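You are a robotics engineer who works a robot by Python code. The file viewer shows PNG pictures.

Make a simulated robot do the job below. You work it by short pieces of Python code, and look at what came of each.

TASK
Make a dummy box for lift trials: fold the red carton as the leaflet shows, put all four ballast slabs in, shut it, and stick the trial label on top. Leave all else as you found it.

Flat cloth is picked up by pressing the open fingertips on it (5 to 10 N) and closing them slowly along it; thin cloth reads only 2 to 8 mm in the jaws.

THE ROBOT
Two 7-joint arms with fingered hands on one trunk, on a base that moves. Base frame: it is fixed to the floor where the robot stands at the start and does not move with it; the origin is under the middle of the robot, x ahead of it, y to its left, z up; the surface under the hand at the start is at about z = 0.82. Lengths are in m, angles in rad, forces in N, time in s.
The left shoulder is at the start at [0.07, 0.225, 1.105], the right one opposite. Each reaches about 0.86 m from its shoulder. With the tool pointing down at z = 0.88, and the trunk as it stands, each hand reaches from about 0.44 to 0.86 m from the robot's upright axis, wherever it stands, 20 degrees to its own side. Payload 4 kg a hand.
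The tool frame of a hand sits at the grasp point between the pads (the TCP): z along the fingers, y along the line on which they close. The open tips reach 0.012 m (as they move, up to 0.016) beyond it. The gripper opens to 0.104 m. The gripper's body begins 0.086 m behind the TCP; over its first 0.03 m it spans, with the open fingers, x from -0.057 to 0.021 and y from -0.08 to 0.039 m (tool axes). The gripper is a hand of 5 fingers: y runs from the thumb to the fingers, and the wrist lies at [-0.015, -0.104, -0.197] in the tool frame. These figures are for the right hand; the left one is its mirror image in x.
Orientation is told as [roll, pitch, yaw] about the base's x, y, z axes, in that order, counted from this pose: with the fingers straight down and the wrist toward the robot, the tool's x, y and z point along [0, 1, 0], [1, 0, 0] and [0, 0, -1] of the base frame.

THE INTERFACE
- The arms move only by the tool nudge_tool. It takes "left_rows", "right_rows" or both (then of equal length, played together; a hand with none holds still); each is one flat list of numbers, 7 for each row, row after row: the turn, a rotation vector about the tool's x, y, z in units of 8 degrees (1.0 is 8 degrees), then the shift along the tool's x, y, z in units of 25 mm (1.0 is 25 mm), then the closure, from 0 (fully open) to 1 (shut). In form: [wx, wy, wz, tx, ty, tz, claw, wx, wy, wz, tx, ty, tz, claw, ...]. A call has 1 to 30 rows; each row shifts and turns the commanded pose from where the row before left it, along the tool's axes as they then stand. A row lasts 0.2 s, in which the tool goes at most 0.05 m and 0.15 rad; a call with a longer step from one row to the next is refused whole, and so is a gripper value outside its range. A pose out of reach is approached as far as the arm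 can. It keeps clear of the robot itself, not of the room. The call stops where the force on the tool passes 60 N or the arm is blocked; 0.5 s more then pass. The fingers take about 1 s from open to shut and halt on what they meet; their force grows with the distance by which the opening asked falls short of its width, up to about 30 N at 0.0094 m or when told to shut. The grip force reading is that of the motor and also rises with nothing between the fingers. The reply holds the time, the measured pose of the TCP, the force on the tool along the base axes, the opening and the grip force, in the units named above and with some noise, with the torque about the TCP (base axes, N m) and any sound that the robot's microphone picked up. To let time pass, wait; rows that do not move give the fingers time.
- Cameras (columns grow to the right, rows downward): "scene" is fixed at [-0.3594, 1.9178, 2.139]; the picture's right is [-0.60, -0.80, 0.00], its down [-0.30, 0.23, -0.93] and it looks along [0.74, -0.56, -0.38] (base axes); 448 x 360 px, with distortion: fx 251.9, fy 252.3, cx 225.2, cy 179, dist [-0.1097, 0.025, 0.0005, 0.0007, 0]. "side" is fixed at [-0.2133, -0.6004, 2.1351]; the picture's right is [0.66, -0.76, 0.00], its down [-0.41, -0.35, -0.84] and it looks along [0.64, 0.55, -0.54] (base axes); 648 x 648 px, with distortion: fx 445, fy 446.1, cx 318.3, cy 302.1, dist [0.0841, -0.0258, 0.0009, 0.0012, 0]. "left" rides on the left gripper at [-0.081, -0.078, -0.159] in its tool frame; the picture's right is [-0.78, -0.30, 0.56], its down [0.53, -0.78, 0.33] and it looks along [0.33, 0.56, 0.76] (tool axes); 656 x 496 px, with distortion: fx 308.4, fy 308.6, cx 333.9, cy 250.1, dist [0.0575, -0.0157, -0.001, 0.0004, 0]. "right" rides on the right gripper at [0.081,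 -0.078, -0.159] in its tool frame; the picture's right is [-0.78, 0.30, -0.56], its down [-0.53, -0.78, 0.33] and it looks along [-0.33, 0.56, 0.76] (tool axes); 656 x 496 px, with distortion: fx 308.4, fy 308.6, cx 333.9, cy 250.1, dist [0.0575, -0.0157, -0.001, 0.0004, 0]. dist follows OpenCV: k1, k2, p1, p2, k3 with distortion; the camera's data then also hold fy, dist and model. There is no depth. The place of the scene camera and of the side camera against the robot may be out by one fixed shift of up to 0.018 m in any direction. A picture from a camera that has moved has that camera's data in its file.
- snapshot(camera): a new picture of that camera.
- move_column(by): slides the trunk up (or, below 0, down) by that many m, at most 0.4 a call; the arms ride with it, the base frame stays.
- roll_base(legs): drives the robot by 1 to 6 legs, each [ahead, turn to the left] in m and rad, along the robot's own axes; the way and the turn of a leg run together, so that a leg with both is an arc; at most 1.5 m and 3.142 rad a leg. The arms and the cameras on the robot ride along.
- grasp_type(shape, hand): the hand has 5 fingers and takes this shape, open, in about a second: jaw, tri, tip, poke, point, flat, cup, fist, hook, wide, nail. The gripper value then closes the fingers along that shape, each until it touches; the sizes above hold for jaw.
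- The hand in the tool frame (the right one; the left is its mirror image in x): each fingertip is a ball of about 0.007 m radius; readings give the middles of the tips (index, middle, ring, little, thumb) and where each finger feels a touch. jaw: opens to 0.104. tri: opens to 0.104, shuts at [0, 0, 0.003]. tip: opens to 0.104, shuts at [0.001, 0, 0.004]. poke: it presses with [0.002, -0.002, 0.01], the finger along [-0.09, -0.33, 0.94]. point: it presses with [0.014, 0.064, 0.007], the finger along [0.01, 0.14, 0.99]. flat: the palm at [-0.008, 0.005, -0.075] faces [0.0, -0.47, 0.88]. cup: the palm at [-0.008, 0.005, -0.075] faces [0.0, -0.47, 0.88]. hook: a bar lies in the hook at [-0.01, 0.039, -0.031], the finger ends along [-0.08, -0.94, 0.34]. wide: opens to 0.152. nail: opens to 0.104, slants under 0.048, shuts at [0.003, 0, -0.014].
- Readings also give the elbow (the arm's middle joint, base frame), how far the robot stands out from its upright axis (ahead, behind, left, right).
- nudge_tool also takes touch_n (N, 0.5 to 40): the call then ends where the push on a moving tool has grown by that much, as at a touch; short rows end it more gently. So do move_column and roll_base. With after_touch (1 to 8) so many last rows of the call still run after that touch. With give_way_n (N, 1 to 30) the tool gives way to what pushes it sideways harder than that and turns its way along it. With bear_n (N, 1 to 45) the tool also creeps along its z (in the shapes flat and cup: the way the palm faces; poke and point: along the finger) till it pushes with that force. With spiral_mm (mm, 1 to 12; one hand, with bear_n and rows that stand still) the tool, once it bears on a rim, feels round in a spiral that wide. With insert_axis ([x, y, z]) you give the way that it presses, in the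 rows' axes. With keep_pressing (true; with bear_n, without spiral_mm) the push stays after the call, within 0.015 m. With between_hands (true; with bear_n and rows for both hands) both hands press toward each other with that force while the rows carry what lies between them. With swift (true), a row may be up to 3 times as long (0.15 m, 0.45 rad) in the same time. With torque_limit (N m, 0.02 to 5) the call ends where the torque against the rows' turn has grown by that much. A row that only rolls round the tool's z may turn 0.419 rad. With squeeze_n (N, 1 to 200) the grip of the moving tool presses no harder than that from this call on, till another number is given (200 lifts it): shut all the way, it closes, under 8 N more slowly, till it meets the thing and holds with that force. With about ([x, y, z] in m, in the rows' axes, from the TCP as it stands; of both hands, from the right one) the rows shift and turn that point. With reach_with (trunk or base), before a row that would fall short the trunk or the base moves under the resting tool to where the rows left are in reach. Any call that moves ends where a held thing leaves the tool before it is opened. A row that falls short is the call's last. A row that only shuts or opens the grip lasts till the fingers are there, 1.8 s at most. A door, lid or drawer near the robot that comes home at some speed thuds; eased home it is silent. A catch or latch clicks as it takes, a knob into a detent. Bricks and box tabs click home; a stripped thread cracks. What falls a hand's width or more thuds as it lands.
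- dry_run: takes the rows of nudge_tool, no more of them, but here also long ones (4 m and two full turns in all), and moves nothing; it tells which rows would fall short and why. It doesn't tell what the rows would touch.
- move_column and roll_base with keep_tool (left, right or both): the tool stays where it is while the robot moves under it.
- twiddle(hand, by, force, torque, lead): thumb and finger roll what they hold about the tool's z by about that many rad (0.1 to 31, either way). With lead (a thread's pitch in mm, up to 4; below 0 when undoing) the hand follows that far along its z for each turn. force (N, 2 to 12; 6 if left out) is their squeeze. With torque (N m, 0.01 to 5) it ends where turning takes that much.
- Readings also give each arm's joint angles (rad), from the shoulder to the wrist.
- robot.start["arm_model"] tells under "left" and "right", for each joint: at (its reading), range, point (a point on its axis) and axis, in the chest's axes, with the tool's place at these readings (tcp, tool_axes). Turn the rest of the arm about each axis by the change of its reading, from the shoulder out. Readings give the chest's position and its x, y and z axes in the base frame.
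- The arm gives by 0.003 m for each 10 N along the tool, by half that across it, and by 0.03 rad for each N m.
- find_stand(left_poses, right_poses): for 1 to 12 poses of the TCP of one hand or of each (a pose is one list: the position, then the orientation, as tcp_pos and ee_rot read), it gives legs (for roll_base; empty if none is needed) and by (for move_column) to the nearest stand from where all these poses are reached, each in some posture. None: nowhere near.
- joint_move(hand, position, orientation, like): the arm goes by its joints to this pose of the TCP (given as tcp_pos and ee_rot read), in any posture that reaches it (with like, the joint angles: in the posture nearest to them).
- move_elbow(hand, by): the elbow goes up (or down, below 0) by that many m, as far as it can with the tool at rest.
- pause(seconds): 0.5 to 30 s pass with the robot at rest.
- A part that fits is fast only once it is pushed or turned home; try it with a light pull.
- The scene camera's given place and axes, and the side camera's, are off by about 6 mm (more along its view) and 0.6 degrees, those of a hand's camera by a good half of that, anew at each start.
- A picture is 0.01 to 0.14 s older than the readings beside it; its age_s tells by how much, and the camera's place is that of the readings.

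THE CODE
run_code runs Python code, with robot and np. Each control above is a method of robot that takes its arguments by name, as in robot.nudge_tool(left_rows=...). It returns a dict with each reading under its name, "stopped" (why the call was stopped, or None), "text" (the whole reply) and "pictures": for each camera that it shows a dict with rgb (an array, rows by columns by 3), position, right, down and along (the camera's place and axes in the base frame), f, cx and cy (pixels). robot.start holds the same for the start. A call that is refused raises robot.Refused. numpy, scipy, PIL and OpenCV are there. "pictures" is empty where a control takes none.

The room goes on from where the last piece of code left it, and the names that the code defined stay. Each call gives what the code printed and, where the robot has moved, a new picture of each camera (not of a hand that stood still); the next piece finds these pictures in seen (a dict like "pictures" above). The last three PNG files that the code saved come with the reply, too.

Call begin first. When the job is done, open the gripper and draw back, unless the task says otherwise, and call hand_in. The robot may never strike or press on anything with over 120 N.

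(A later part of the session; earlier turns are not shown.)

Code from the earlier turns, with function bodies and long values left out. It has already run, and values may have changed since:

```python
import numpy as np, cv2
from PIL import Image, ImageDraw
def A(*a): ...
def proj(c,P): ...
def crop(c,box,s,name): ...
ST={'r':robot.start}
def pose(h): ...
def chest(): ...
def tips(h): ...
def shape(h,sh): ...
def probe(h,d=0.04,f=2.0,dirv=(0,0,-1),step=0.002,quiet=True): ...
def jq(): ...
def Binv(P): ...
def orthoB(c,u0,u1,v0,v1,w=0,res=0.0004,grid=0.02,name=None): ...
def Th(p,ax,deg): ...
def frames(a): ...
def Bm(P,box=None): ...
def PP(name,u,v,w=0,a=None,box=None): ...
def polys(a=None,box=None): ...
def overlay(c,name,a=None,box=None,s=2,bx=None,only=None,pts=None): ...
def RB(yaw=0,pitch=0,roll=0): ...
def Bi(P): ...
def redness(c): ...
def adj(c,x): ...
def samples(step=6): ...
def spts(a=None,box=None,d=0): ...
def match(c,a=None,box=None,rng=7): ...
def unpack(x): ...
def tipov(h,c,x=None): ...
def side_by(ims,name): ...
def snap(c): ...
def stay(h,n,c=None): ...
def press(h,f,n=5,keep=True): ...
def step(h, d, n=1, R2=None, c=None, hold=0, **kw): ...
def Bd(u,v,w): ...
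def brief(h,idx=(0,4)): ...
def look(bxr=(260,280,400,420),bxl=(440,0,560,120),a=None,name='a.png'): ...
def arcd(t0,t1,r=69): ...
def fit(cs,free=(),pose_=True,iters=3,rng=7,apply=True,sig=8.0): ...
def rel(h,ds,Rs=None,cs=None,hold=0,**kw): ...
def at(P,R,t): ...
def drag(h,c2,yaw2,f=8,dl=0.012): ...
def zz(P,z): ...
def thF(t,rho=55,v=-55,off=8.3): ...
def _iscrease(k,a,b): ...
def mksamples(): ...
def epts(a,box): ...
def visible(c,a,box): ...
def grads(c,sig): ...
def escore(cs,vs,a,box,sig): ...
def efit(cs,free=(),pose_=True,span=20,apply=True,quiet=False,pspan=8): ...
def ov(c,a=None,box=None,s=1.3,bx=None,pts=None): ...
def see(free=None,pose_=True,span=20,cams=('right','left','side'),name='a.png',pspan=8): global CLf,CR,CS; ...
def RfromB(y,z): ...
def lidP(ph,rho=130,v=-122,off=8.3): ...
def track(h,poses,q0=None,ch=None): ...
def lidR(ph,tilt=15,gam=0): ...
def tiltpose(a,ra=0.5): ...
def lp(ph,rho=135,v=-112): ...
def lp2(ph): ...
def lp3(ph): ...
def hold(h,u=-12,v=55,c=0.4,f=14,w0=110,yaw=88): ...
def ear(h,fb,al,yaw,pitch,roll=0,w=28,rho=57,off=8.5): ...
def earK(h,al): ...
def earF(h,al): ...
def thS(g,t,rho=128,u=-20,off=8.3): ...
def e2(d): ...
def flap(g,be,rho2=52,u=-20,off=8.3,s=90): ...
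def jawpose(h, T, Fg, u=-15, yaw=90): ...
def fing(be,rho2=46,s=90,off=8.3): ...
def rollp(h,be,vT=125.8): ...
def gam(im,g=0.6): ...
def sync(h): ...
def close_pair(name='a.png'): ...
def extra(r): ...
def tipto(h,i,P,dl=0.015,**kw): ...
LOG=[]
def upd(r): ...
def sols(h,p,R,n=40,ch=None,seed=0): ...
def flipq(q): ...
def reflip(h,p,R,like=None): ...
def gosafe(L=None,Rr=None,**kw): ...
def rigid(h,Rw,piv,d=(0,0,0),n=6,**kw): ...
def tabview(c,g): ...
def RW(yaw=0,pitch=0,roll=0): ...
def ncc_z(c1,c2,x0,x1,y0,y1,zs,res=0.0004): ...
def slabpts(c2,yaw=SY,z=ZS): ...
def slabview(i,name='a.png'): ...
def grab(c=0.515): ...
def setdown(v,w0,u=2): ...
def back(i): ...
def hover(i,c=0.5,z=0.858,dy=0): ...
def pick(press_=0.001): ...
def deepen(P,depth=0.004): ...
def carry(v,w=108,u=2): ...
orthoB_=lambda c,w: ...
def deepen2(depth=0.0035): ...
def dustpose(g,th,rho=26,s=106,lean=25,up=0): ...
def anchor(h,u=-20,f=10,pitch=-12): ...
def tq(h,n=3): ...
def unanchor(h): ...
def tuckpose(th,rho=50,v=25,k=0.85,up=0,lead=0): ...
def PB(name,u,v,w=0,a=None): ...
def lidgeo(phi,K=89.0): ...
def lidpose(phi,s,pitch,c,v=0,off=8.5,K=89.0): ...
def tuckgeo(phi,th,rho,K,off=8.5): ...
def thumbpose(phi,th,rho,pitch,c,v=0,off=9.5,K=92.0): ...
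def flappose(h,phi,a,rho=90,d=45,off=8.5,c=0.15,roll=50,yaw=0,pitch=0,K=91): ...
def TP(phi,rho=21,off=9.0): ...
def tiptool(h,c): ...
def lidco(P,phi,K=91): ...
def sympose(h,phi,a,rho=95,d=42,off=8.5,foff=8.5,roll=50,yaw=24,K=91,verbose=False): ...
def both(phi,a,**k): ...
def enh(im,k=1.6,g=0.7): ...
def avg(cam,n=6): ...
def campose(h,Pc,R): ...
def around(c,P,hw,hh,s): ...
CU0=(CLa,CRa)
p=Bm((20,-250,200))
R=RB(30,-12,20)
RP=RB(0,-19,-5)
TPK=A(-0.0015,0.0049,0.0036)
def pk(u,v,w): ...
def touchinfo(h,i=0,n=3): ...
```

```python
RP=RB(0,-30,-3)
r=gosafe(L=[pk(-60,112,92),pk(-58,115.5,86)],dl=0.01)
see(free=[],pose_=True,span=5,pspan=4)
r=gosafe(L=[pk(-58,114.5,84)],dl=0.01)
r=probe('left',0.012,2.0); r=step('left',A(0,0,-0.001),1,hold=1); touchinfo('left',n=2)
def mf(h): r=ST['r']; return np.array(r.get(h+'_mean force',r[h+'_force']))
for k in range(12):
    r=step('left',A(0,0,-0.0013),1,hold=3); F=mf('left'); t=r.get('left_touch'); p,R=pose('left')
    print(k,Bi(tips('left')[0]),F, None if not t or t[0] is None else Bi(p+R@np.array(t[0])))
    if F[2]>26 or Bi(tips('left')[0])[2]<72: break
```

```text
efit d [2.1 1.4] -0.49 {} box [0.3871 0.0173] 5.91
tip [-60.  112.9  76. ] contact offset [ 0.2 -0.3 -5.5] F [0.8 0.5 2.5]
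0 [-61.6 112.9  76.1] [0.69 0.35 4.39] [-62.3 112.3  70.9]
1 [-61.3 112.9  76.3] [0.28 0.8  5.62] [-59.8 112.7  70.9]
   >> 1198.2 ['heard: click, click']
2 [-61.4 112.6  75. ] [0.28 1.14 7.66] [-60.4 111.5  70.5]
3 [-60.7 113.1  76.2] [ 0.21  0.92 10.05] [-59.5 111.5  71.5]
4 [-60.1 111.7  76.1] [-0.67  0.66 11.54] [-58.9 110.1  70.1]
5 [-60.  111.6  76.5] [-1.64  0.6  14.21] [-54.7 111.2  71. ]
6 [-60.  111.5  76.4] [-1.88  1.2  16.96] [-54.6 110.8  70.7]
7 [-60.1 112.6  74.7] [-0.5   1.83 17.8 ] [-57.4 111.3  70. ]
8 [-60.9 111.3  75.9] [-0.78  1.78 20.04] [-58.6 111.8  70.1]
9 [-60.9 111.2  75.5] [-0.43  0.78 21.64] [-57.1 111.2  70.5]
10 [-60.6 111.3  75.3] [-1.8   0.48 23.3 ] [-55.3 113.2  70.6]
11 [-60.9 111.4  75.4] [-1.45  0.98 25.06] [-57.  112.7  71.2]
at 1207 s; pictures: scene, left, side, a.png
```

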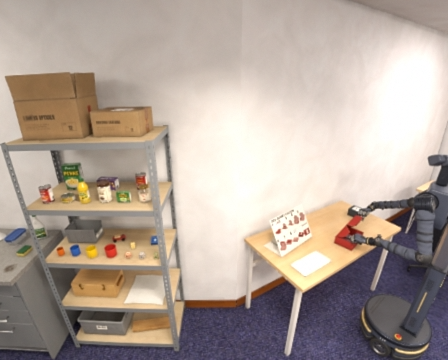

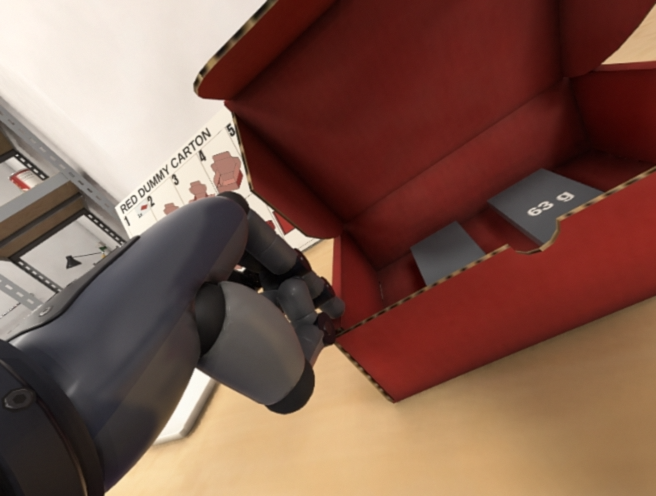

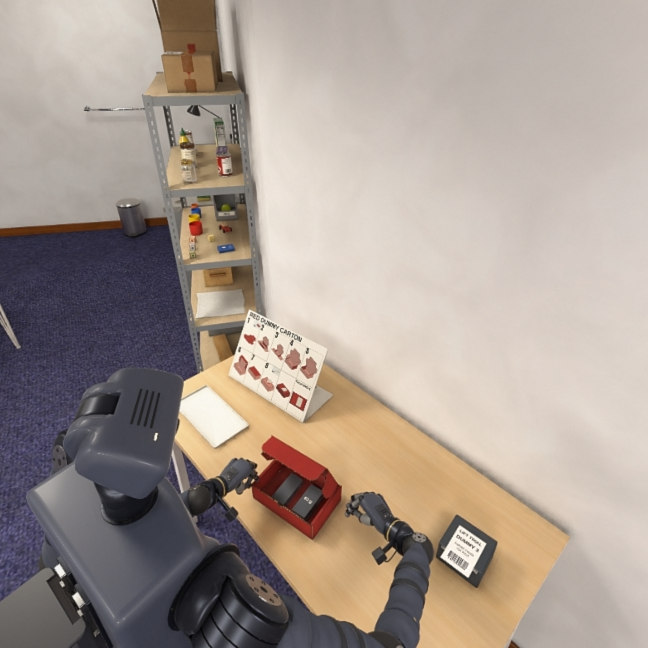

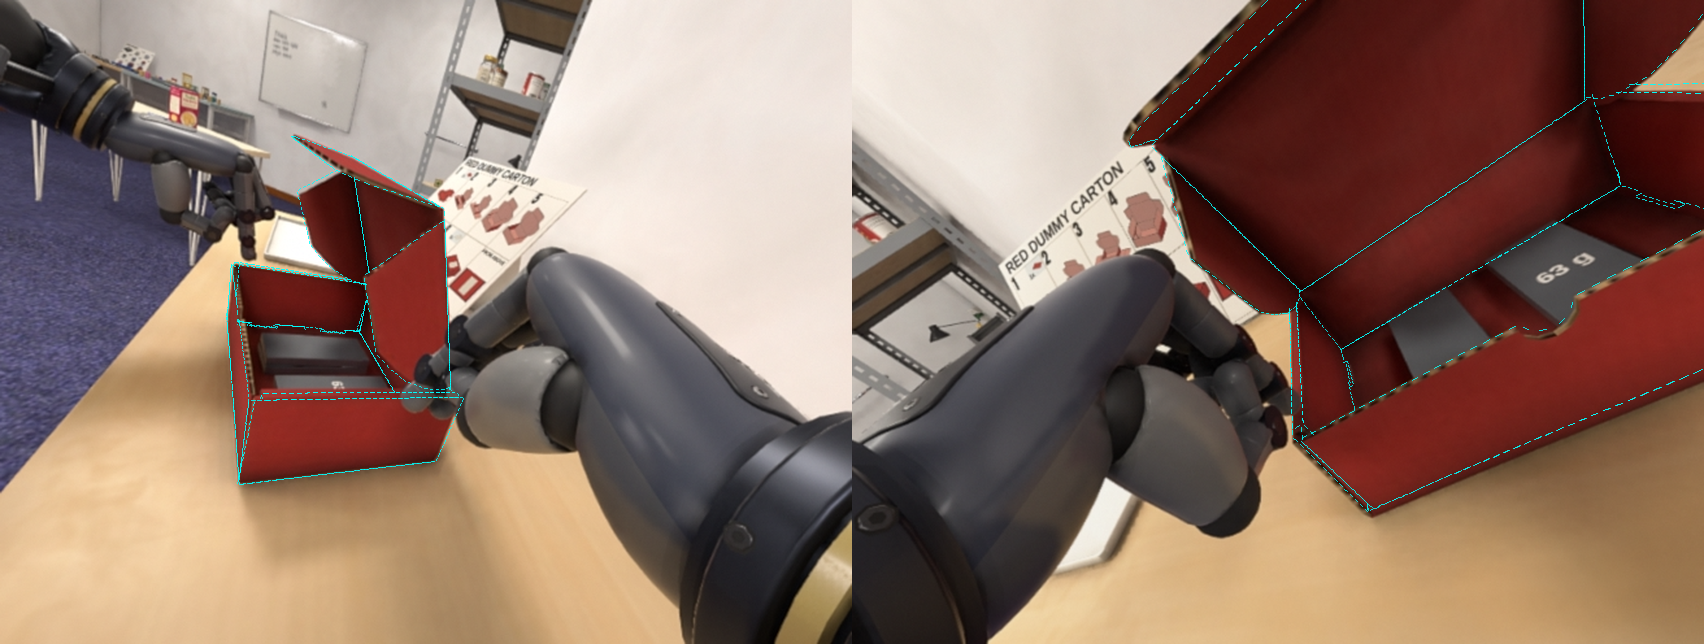

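```python
CP=(avg('left'),avg('right'))
r=step('left',Bd(0,2.5,0),2,hold=2); touchinfo('left',n=1)
r=upd(robot.pause(seconds=25)); touchinfo('left',n=1)
r=step('left',Bd(0,-1.5,8),3); r=step('left',A(0,0,0.015),3,hold=1); brief('left',(0,))
def presstest(v=113.5,fmax=11,u=-58):
    n0=len(LOG); r=gosafe(L=[pk(u,v,84)],dl=0.01); r=probe('left',0.012,2.0); out=[]
    for k in range(10):
        r=step('left',A(0,0,-0.0012),1,hold=2); F=mf('left'); out.append((round(float(F[2]),1),len(LOG)-n0))
        if F[2]>fmax or Bi(tips('left')[0])[2]<72: break
    print('t',r['time'],Bi(tips('left')[0]),out); r=step('left',A(0,0,0.014),3,hold=1)
presstest()
r=upd(robot.pause(seconds=30)); presstest()
```

```text
tip [-61.5 111.6  74.3] contact offset [ 4.  -0.3 -4.2] F [-0.5 -0.2 23.2]
tip [-60.9 111.6  73.7] contact offset [ 5.5  4.7 -4.3] F [ 1.8 -4.6 23.4]
l tcp [-62.3 116.   85. ] tips [-63.5 112.8  83.1] F [-1.1, -0.7, -0.6] touch None  []
t 1244.6 [-62.4 112.2  75.7] [(1.9, 0), (3.5, 0), (4.3, 0), (7.1, 0), (8.2, 0), (10.4, 0), (12.4, 0)]
t 1283.7 [-61.8 111.4  76.7] [(2.1, 0), (3.9, 0), (5.6, 0), (7.8, 0), (9.8, 0), (11.6, 0)]
at 1285 s; pictures: scene, left, side
```

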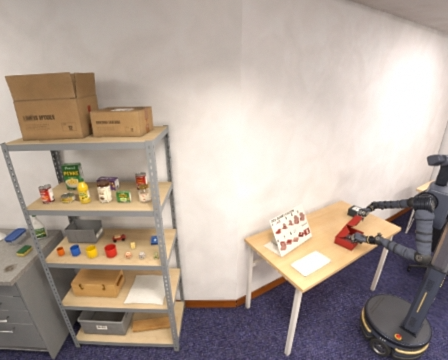

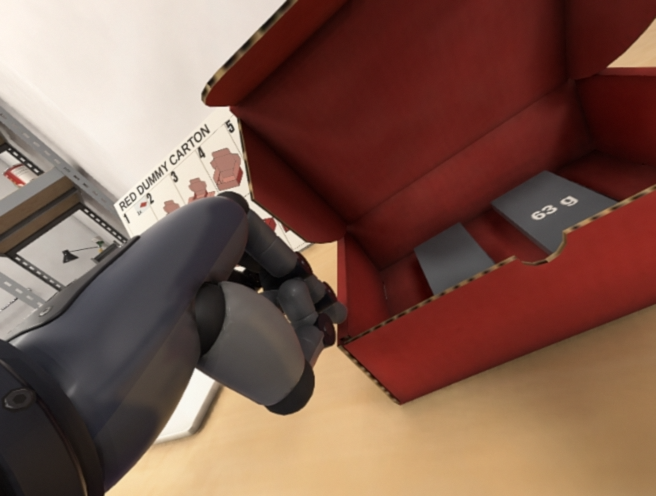

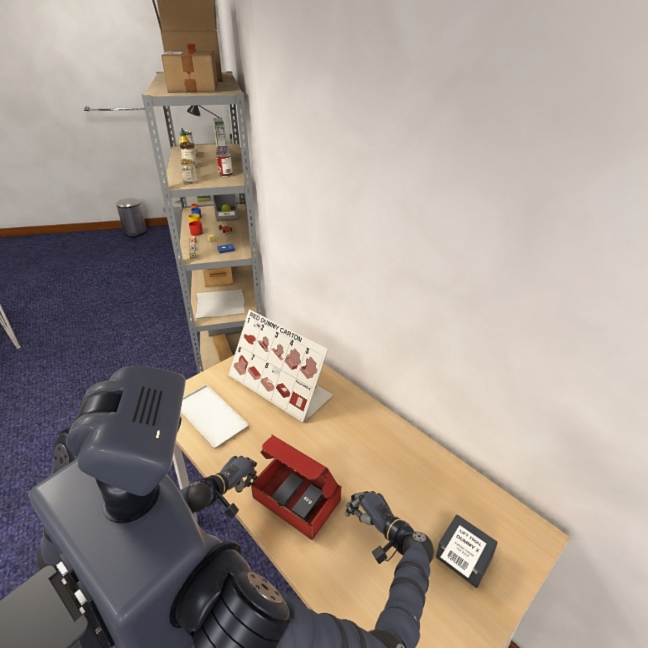

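```python
def planeview(c,u=-74,v0=92,v1=128,w0=56,w1=82,s=22,g=1):
    vv,ww=np.meshgrid(np.linspace(v1,v0,int((v1-v0)*s)),np.linspace(w1,w0,int((w1-w0)*s)))
    P=Bm((0,0,0))+np.outer(np.full(vv.size,u),Bd(1,0,0))+np.outer(g*vv.ravel(),Bd(0,1,0))+np.outer(ww.ravel(),Bd(0,0,1))
    q=proj(c,P).astype(np.float32); import cv2
    return Image.fromarray(cv2.remap(c['rgb'],q[:,0].reshape(vv.shape),q[:,1].reshape(vv.shape),cv2.INTER_CUBIC))
pc=campose('left',(-168,116,138),RP)
r=gosafe(L=[pk(-58,113,100),pk(-50,197,100),(pc,RP,1.0)],dl=0.02); brief('left'); jq()
CLb=avg('left')
side_by([enh(planeview(CU0[0]),1.2),enh(planeview(CLb),1.2)],'a.png')
enh(planeview(CU0[1],g=-1),1.2).save('b.png')
```

```text
l tcp [-19.  189.1  33.8] tips [-17.3 187.   31.9] [-42.8 186.4  68.2] F [-1.0, 0.4, -1.1] touch None  []
left [-0.257, 0.316, -0.077, 1.541, -0.593, -0.154, 0.986] elbow [-0.1314, 0.2199, 1.0878]
right [0.574, 0.461, -0.803, 0.976, 2.231, -1.052, -1.452] elbow [0.1065, -0.4632, 1.1504]
chest [-0.1395, -0.1069, 1.3953] [-0.1404, -0.1059, 0.0]
at 1287 s; pictures: scene, left, side, a.png, b.png
```

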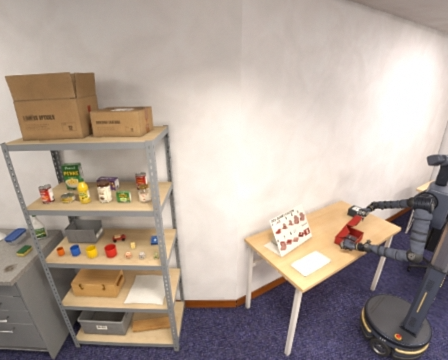

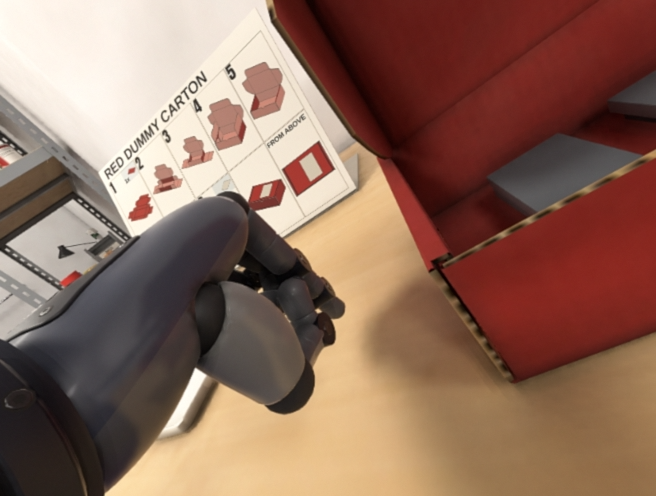

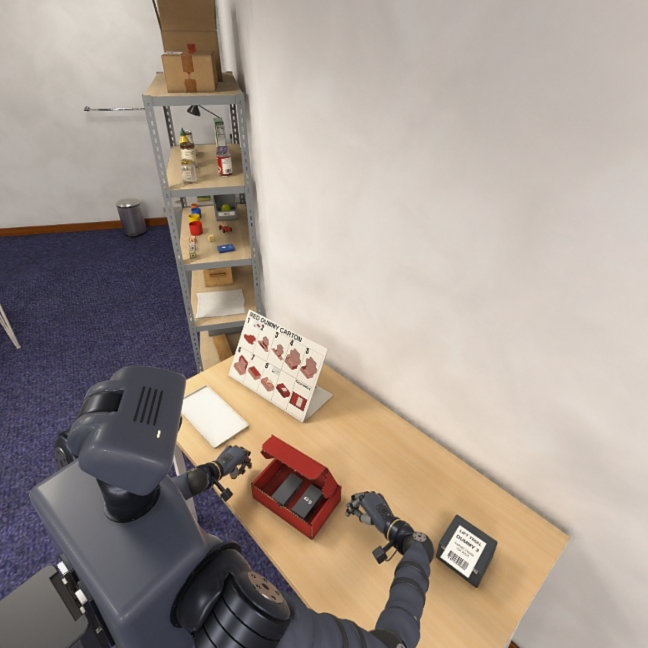

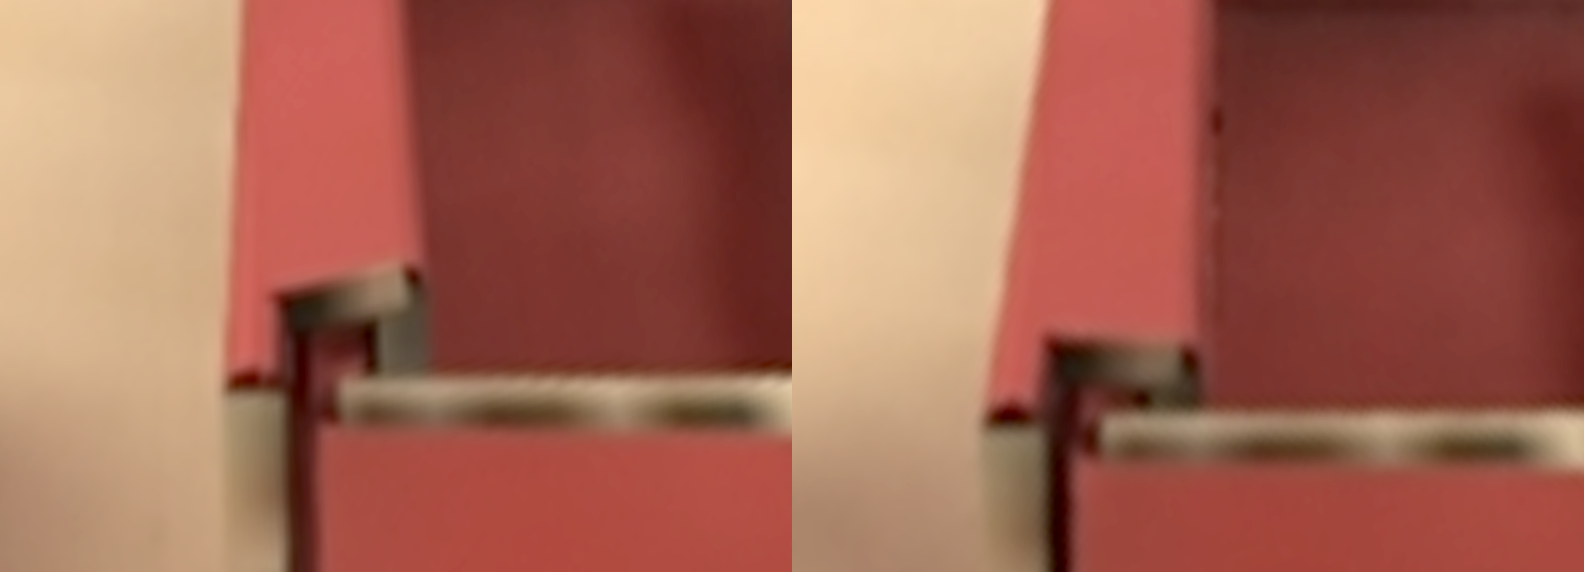

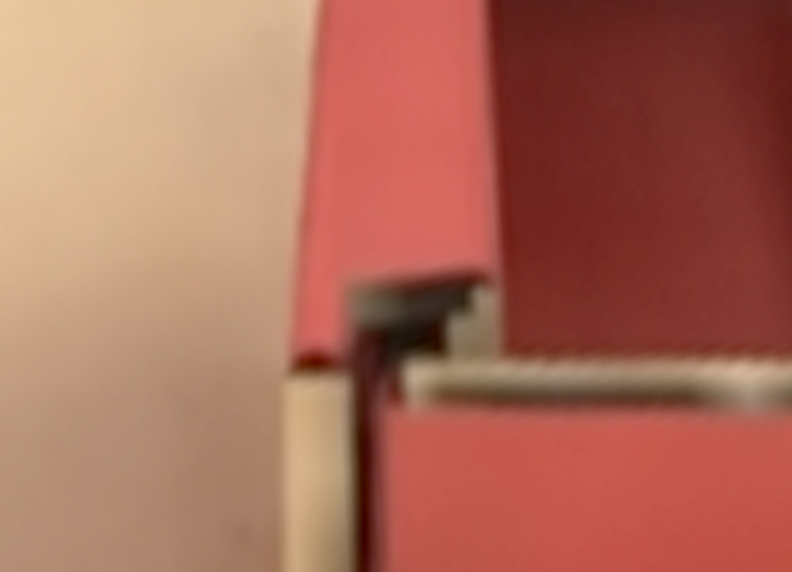

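```python
RPR=RB(0,-30,3); TPKR=A(0.0015,0.0049,0.0036)
def pkr(u,v,w): return (at(Bm((u,v,w)),RPR,TPKR),RPR,1.0)
r=gosafe(Rr=[(Bm((0,-220,140)),RB(25,-30,15),1.0)],dl=0.02); jq()
shape('right','poke')
r=gosafe(Rr=[pkr(-40,-190,130),pkr(-58,-114,110),pkr(-58,-114,88)],dl=0.02); jq()
see(free=[],pose_=True,span=5,pspan=4)
for v in (-116,-113):
    r=gosafe(Rr=[pkr(-58,v,85)],dl=0.01)
    r=probe('right',0.012,2.0); r=step('right',A(0,0,-0.001),1,hold=1); touchinfo('right')
    r=step('right',A(0,0,0.007),1)
```

```text
left [-0.257, 0.316, -0.077, 1.543, -0.592, -0.155, 0.986] elbow [-0.1314, 0.2199, 1.0878]
right [0.726, 0.798, -1.414, 1.571, 1.951, 0.115, -0.707] elbow [0.0966, -0.5551, 1.2146]
chest [-0.1396, -0.1067, 1.3949] [-0.1404, -0.1059, 0.0]
right poke [[0.0021, 0.0044, 0.0045], [-0.009, -0.0029, -0.0454], [-0.025, -0.0074, -0.0522], [-0.0387, -0.008, -0.0572], [0.011, 0.0022, -0.0383]] 0.0002
left [-0.257, 0.312, -0.075, 1.539, -0.595, -0.152, 0.986] elbow [-0.1278, 0.2168, 1.0848]
right [0.712, 0.368, -1.798, 1.635, 2.564, 1.29, -1.236] elbow [0.138, -0.4304, 1.1555]
chest [-0.1392, -0.1069, 1.397] [-0.1404, -0.1059, 0.0]
efit d [-3.4  0.6] -0.46 {} box [0.3837 0.0175] 5.45
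tip [ -60.4 -114.2   74.1] contact offset [ 3.3  2.8 -4.6] F [-0.  -0.7  2.8]
tip [ -62.7 -113.4   74. ] contact offset [ 2.   1.5 -5.1] F [-0.2 -0.3  2.8]
at 1304 s; pictures: scene, right, side, a.png
```

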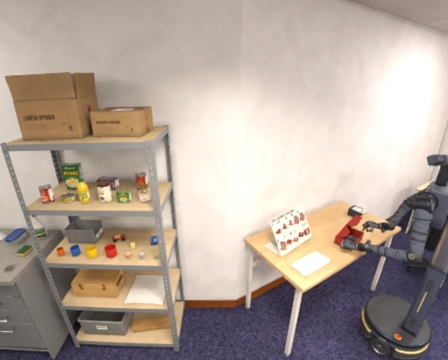

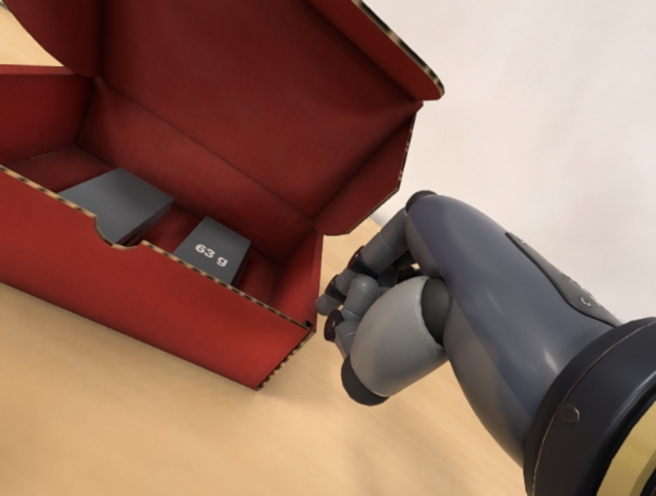

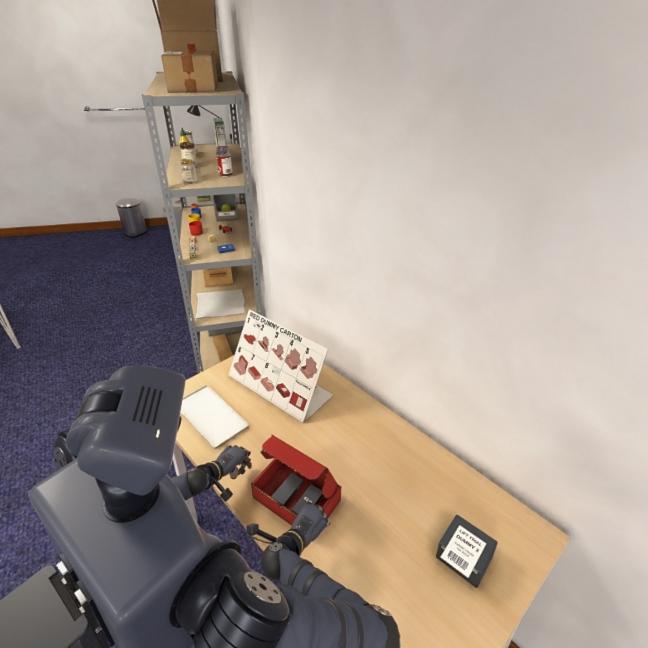

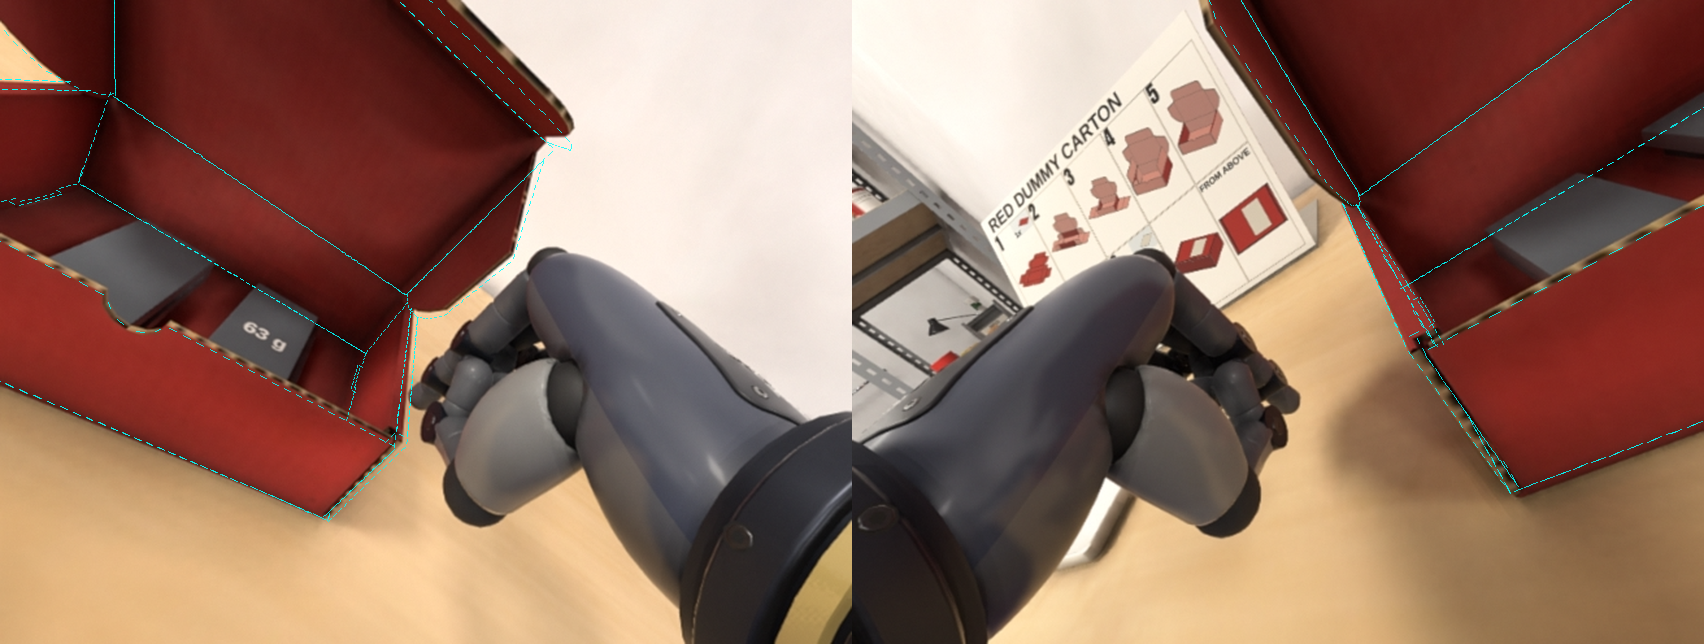

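```python
for v in (-111,-109):
    r=gosafe(Rr=[pkr(-56,v,84)],dl=0.01)
    r=probe('right',0.011,2.0); r=step('right',A(0,0,-0.001),1,hold=1); touchinfo('right')
    if v==-109: c=avg('right',3); enh(crop(c,(270,260,370,360),8,'a.png'),1.3).save('a.png')
    r=step('right',A(0,0,0.007),1)
```

```text
tip [ -61.  -110.7   75.5] contact offset [ 1.3  0.9 -6.1] F [-0.3 -0.3  2.6]
tip [ -58.6 -108.6   75.2] contact offset [-0.5  0.5 -5.2] F [ 0.  -0.3  2.3]
at 1314 s; pictures: scene, right, side, a.png
```

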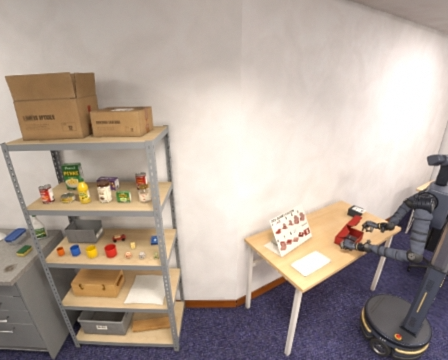

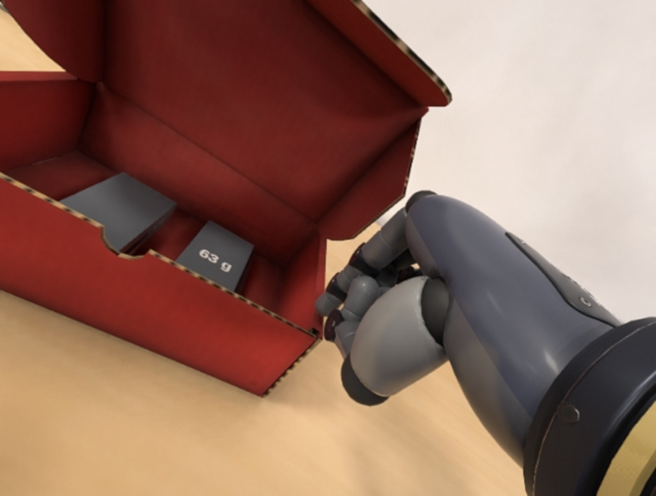

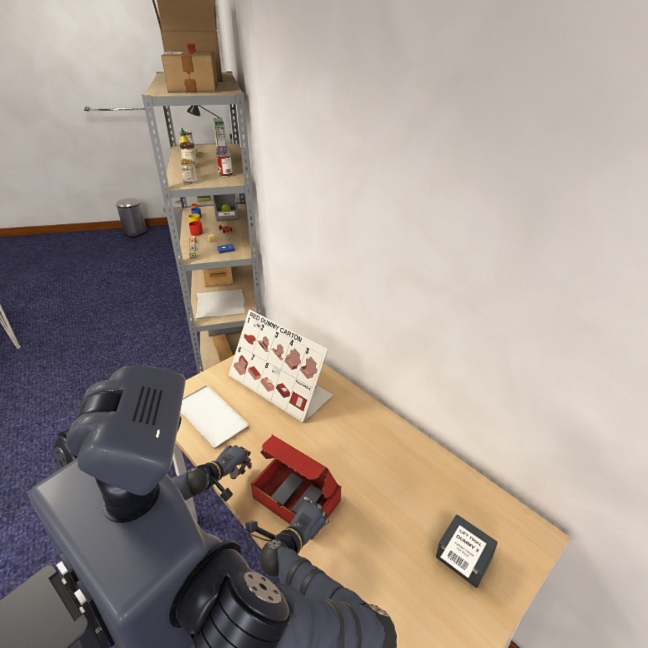

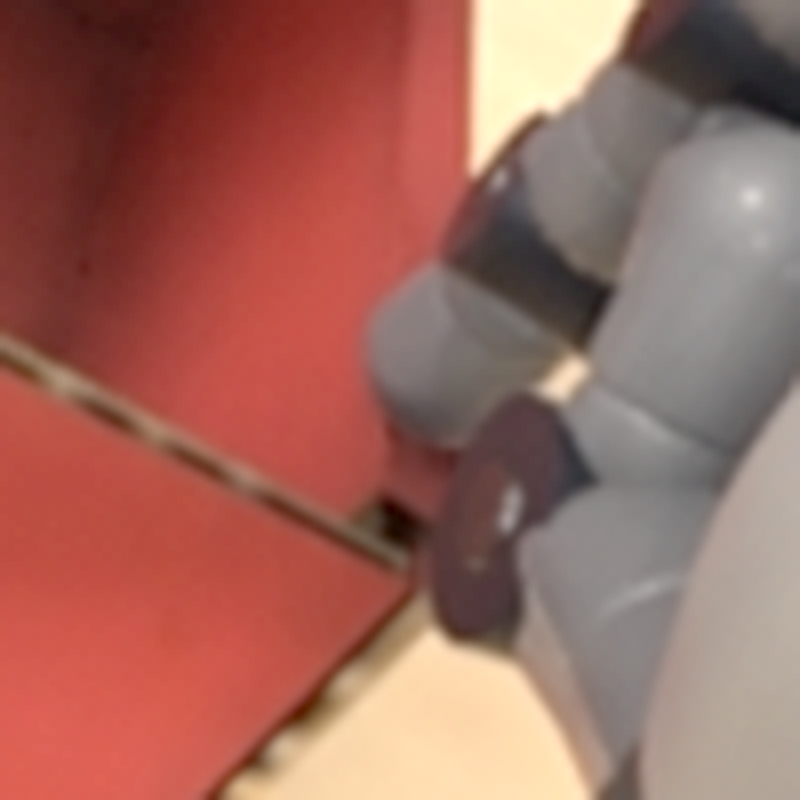

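```python
r=gosafe(Rr=[pkr(-56,-109.5,83)],dl=0.01); r=probe('right',0.011,2.0)
for k in range(15):
    r=step('right',A(0,0,-0.0013),1,hold=3); F=mf('right'); t=r.get('right_touch'); p,R=pose('right')
    print(k,Bi(tips('right')[0]),F, None if not t or t[0] is None else Bi(p+R@np.array(t[0])))
    if F[2]>24 or Bi(tips('right')[0])[2]<70.5: break
if F[2]>20:
    r=step('right',Bd(0,-1.5,0),2,hold=1); r=upd(robot.pause(seconds=25)); touchinfo('right',n=1)
r=step('right',Bd(0,0,8),3); r=step('right',A(0,0,0.018),3,hold=1); brief('right',(0,)); print(LOG)
```

```text
0 [ -59.1 -109.7   75.9] [ 0.57 -0.39  1.61] [ -60.4 -109.    71.1]
1 [ -58.4 -110.    75.7] [ 0.19 -0.51  3.8 ] [ -54.3 -108.1   70.8]
2 [ -59.9 -110.7   76.4] [ 0.31 -0.17  6.44] [ -57.7 -109.7   71. ]
3 [ -60.  -110.6   76.3] [ 0.37 -0.67  7.99] [ -57.7 -108.5   71.5]
4 [ -59.6 -110.5   76.3] [-0.98 -1.01 10.18] [ -56.5 -109.1   71. ]
5 [ -59.7 -109.3   75.2] [-0.25 -0.58 11.8 ] [ -54.4 -106.6   70.4]
6 [ -59.4 -109.3   74.8] [-0.21 -0.23 14.33] [ -55.9 -107.7   70.8]
7 [ -57.9 -109.1   74.2] [-0.33 -0.57 16.32] [ -54.5 -107.9   69.6]
8 [ -57.7 -108.7   74.1] [-0.87 -0.4  18.18] [ -52.7 -106.4   69.6]
9 [ -57.6 -109.1   74.1] [-0.39  0.11 20.03] [ -54.1 -108.6   68.4]
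10 [ -58.1 -108.4   73.4] [-0.4  -1.2  22.35] [ -55.1 -109.4   69.7]
11 [ -57.9 -108.5   74.1] [ 0.54 -0.08 24.15] [ -55.2 -109.3   70.5]
tip [ -58.2 -108.5   73.7] contact offset [ 1.2 -1.5 -4.5] F [-3.1  0.  22.4]
r tcp [ -61.3 -115.4   88.6] tips [ -59.8 -113.2   86. ] F [-0.5, 0.1, -0.5] touch None  []
[(1070.5, ['heard: click, click']), (1115.8, ['heard: click, click']), (1198.2, ['heard: click, click'])]
at 1357 s; pictures: scene, right, side
```

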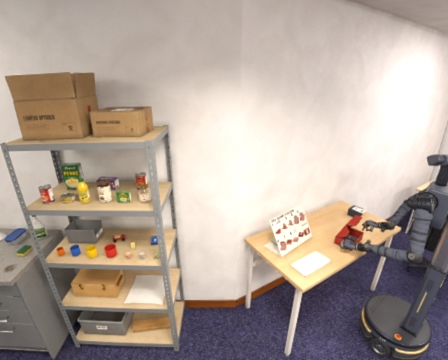

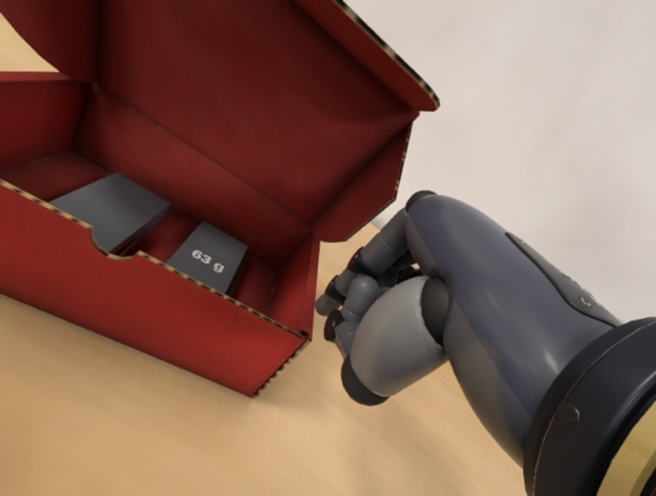

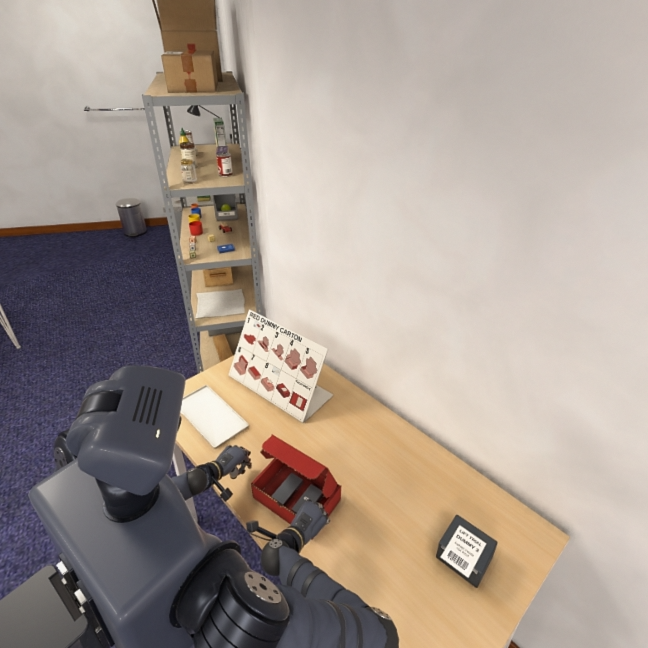

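```python
pc=campose('right',(-168,-113,138),RPR)
r=gosafe(Rr=[pkr(-56,-112,100),pkr(-50,-195,100),(pc,RPR,1.0)],dl=0.02); jq()
A1=(avg('left'),avg('right'))
r=upd(robot.pause(seconds=30)); r=upd(robot.pause(seconds=30))
A2=(avg('left'),avg('right'))
side_by([enh(planeview(A1[0]),1.2),enh(planeview(A2[0]),1.2)],'a.png')
side_by([enh(planeview(A1[1],g=-1),1.2),enh(planeview(A2[1],g=-1),1.2)],'b.png')
```

```text
left [-0.257, 0.314, -0.075, 1.541, -0.593, -0.154, 0.986] elbow [-0.1281, 0.22, 1.0866]
right [0.681, 0.438, -1.752, 1.412, 2.447, 1.033, -1.066] elbow [0.1211, -0.4483, 1.1558]
chest [-0.1391, -0.1054, 1.396] [-0.1404, -0.1059, 0.0]
at 1419 s; pictures: scene, right, side, a.png, b.png
```

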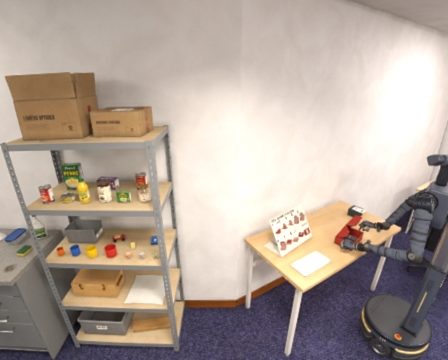

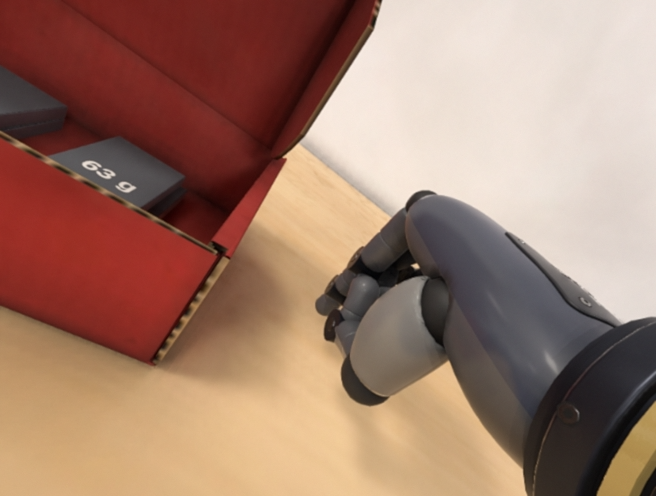

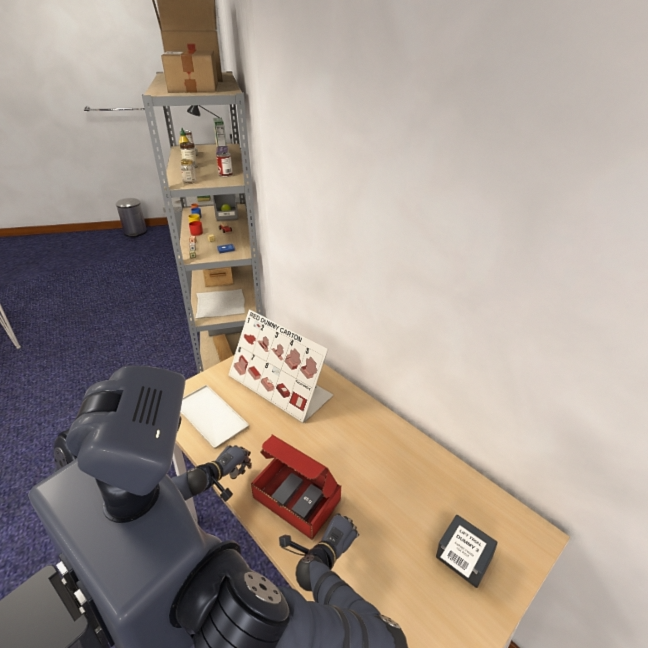

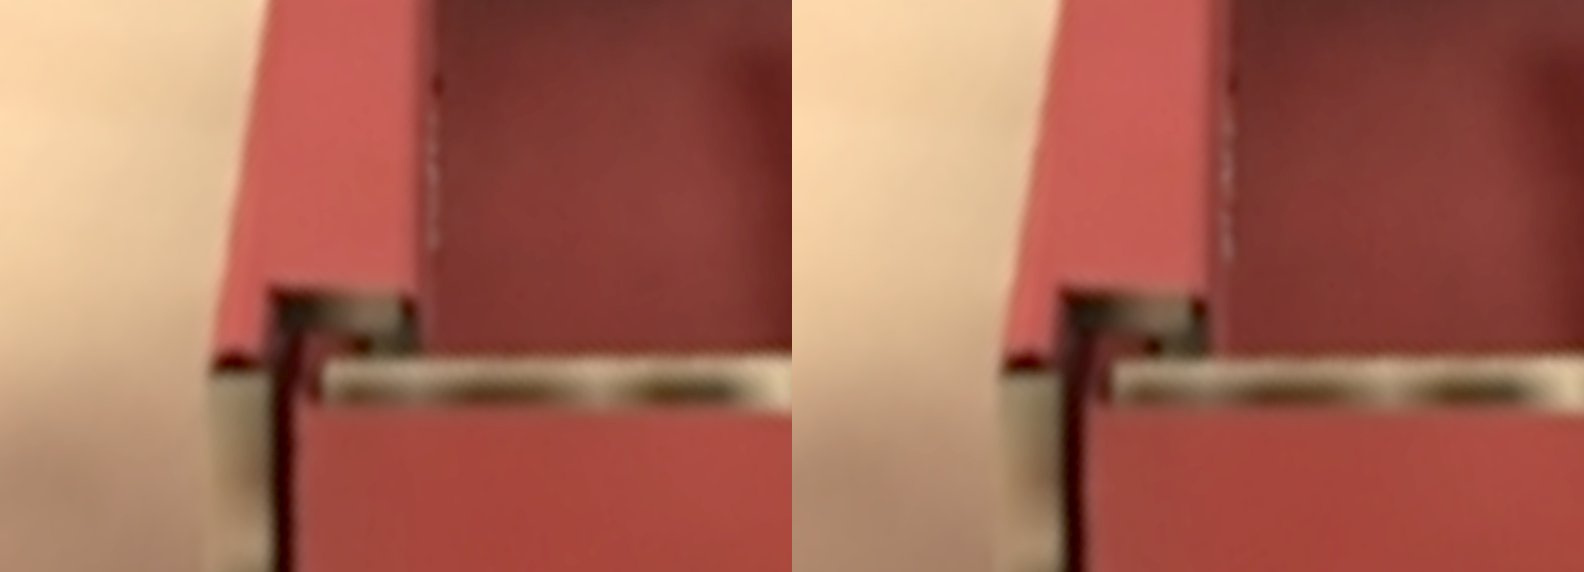

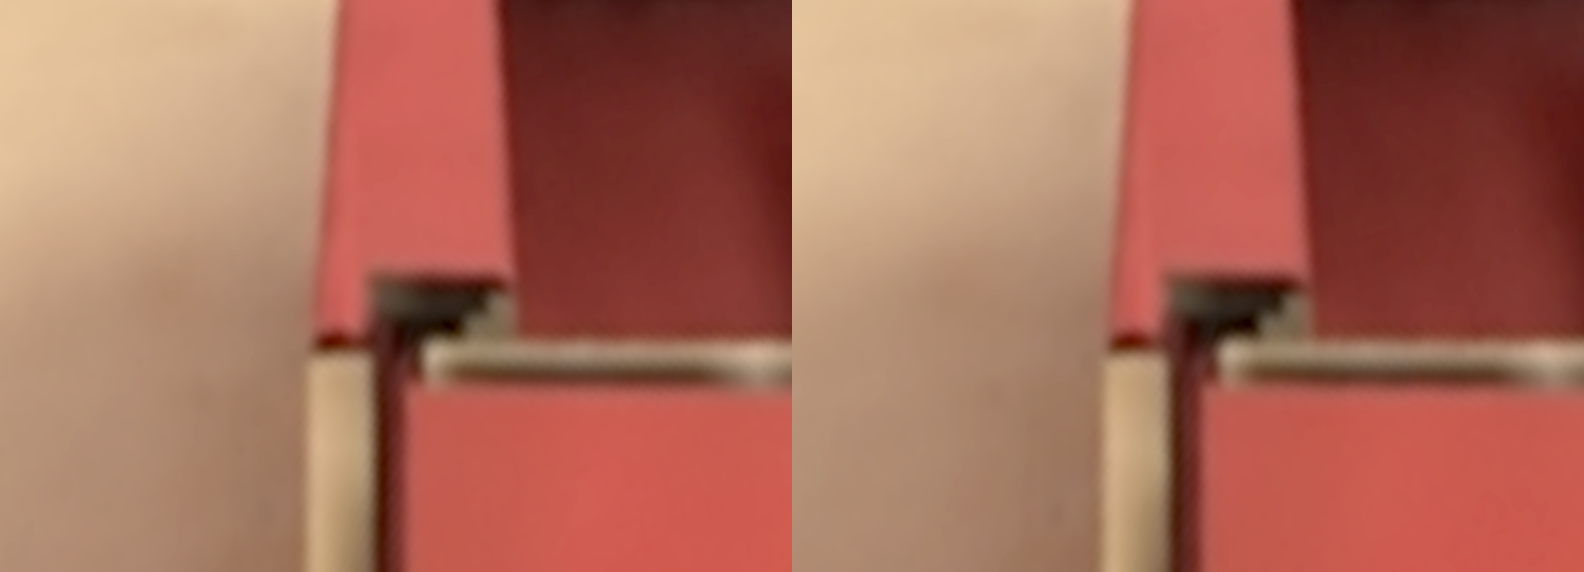

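```python
r=gosafe(L=[(Bm((0,215,120)),RB(0,-20,-10),1.0),(Bm((50,215,175)),RB(-10,-12,-35),1.0)],dl=0.02)
r=gosafe(Rr=[(Bm((0,-230,120)),RB(0,-25,10),1.0),(Bm((40,-270,200)),RB(10,-12,35),1.0)],dl=0.02); jq()
shape('left','jaw'); shape('right','jaw')
p,R=pose('right'); reflip('right',p,R,like=[0.7,0.75,-1.1,1.5,1.0,-0.35,0.7])
see(free=['K','lid','tuck','dR','dL'],pose_=True,span=8,pspan=4)
```

```text
left [1.285, 1.143, -2.089, 1.395, 0.592, 0.377, 1.473] elbow [0.0737, 0.4153, 1.3441]
right [1.22, 0.862, -1.841, 1.506, 2.88, -0.075, -0.864] elbow [0.1489, -0.5678, 1.3156]
chest [-0.1394, -0.106, 1.3979] [-0.1404, -0.1059, 0.0]
left jaw [[-0.0065, 0.0546, 0.0042], [0.0112, 0.0561, 0.0043], [0.0271, 0.0516, 0.0017], [0.0437, 0.0472, -0.0152], [0.0002, -0.056, 0.0028]] 0.0958
right jaw [[0.0042, 0.0512, 0.0055], [-0.0108, 0.0565, 0.0036], [-0.0266, 0.0499, 0.002], [-0.0447, 0.0491, -0.0152], [0.0011, -0.0554, 0.0024]] 0.0977
target q [ 0.88  0.87 -1.33  1.5   1.73 -0.27  0.06] 0.0 1.01
left [1.288, 1.143, -2.091, 1.396, 0.59, 0.377, 1.475] elbow [0.0727, 0.4137, 1.3478]
right [0.867, 0.866, -1.309, 1.51, 1.679, -0.284, 0.096] elbow [0.109, -0.5699, 1.255]
chest [-0.1379, -0.1064, 1.3964] [-0.1404, -0.1059, 0.0]
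efit d [2.8 2. ] 0.16 {'K': 94.2, 'lid': 18.1, 'tuck': 64.0, 'dR': 77.9, 'dL': 78.3} box [0.3863 0.0198] 5.62
at 1428 s; pictures: scene, right, left, side, a.png
```

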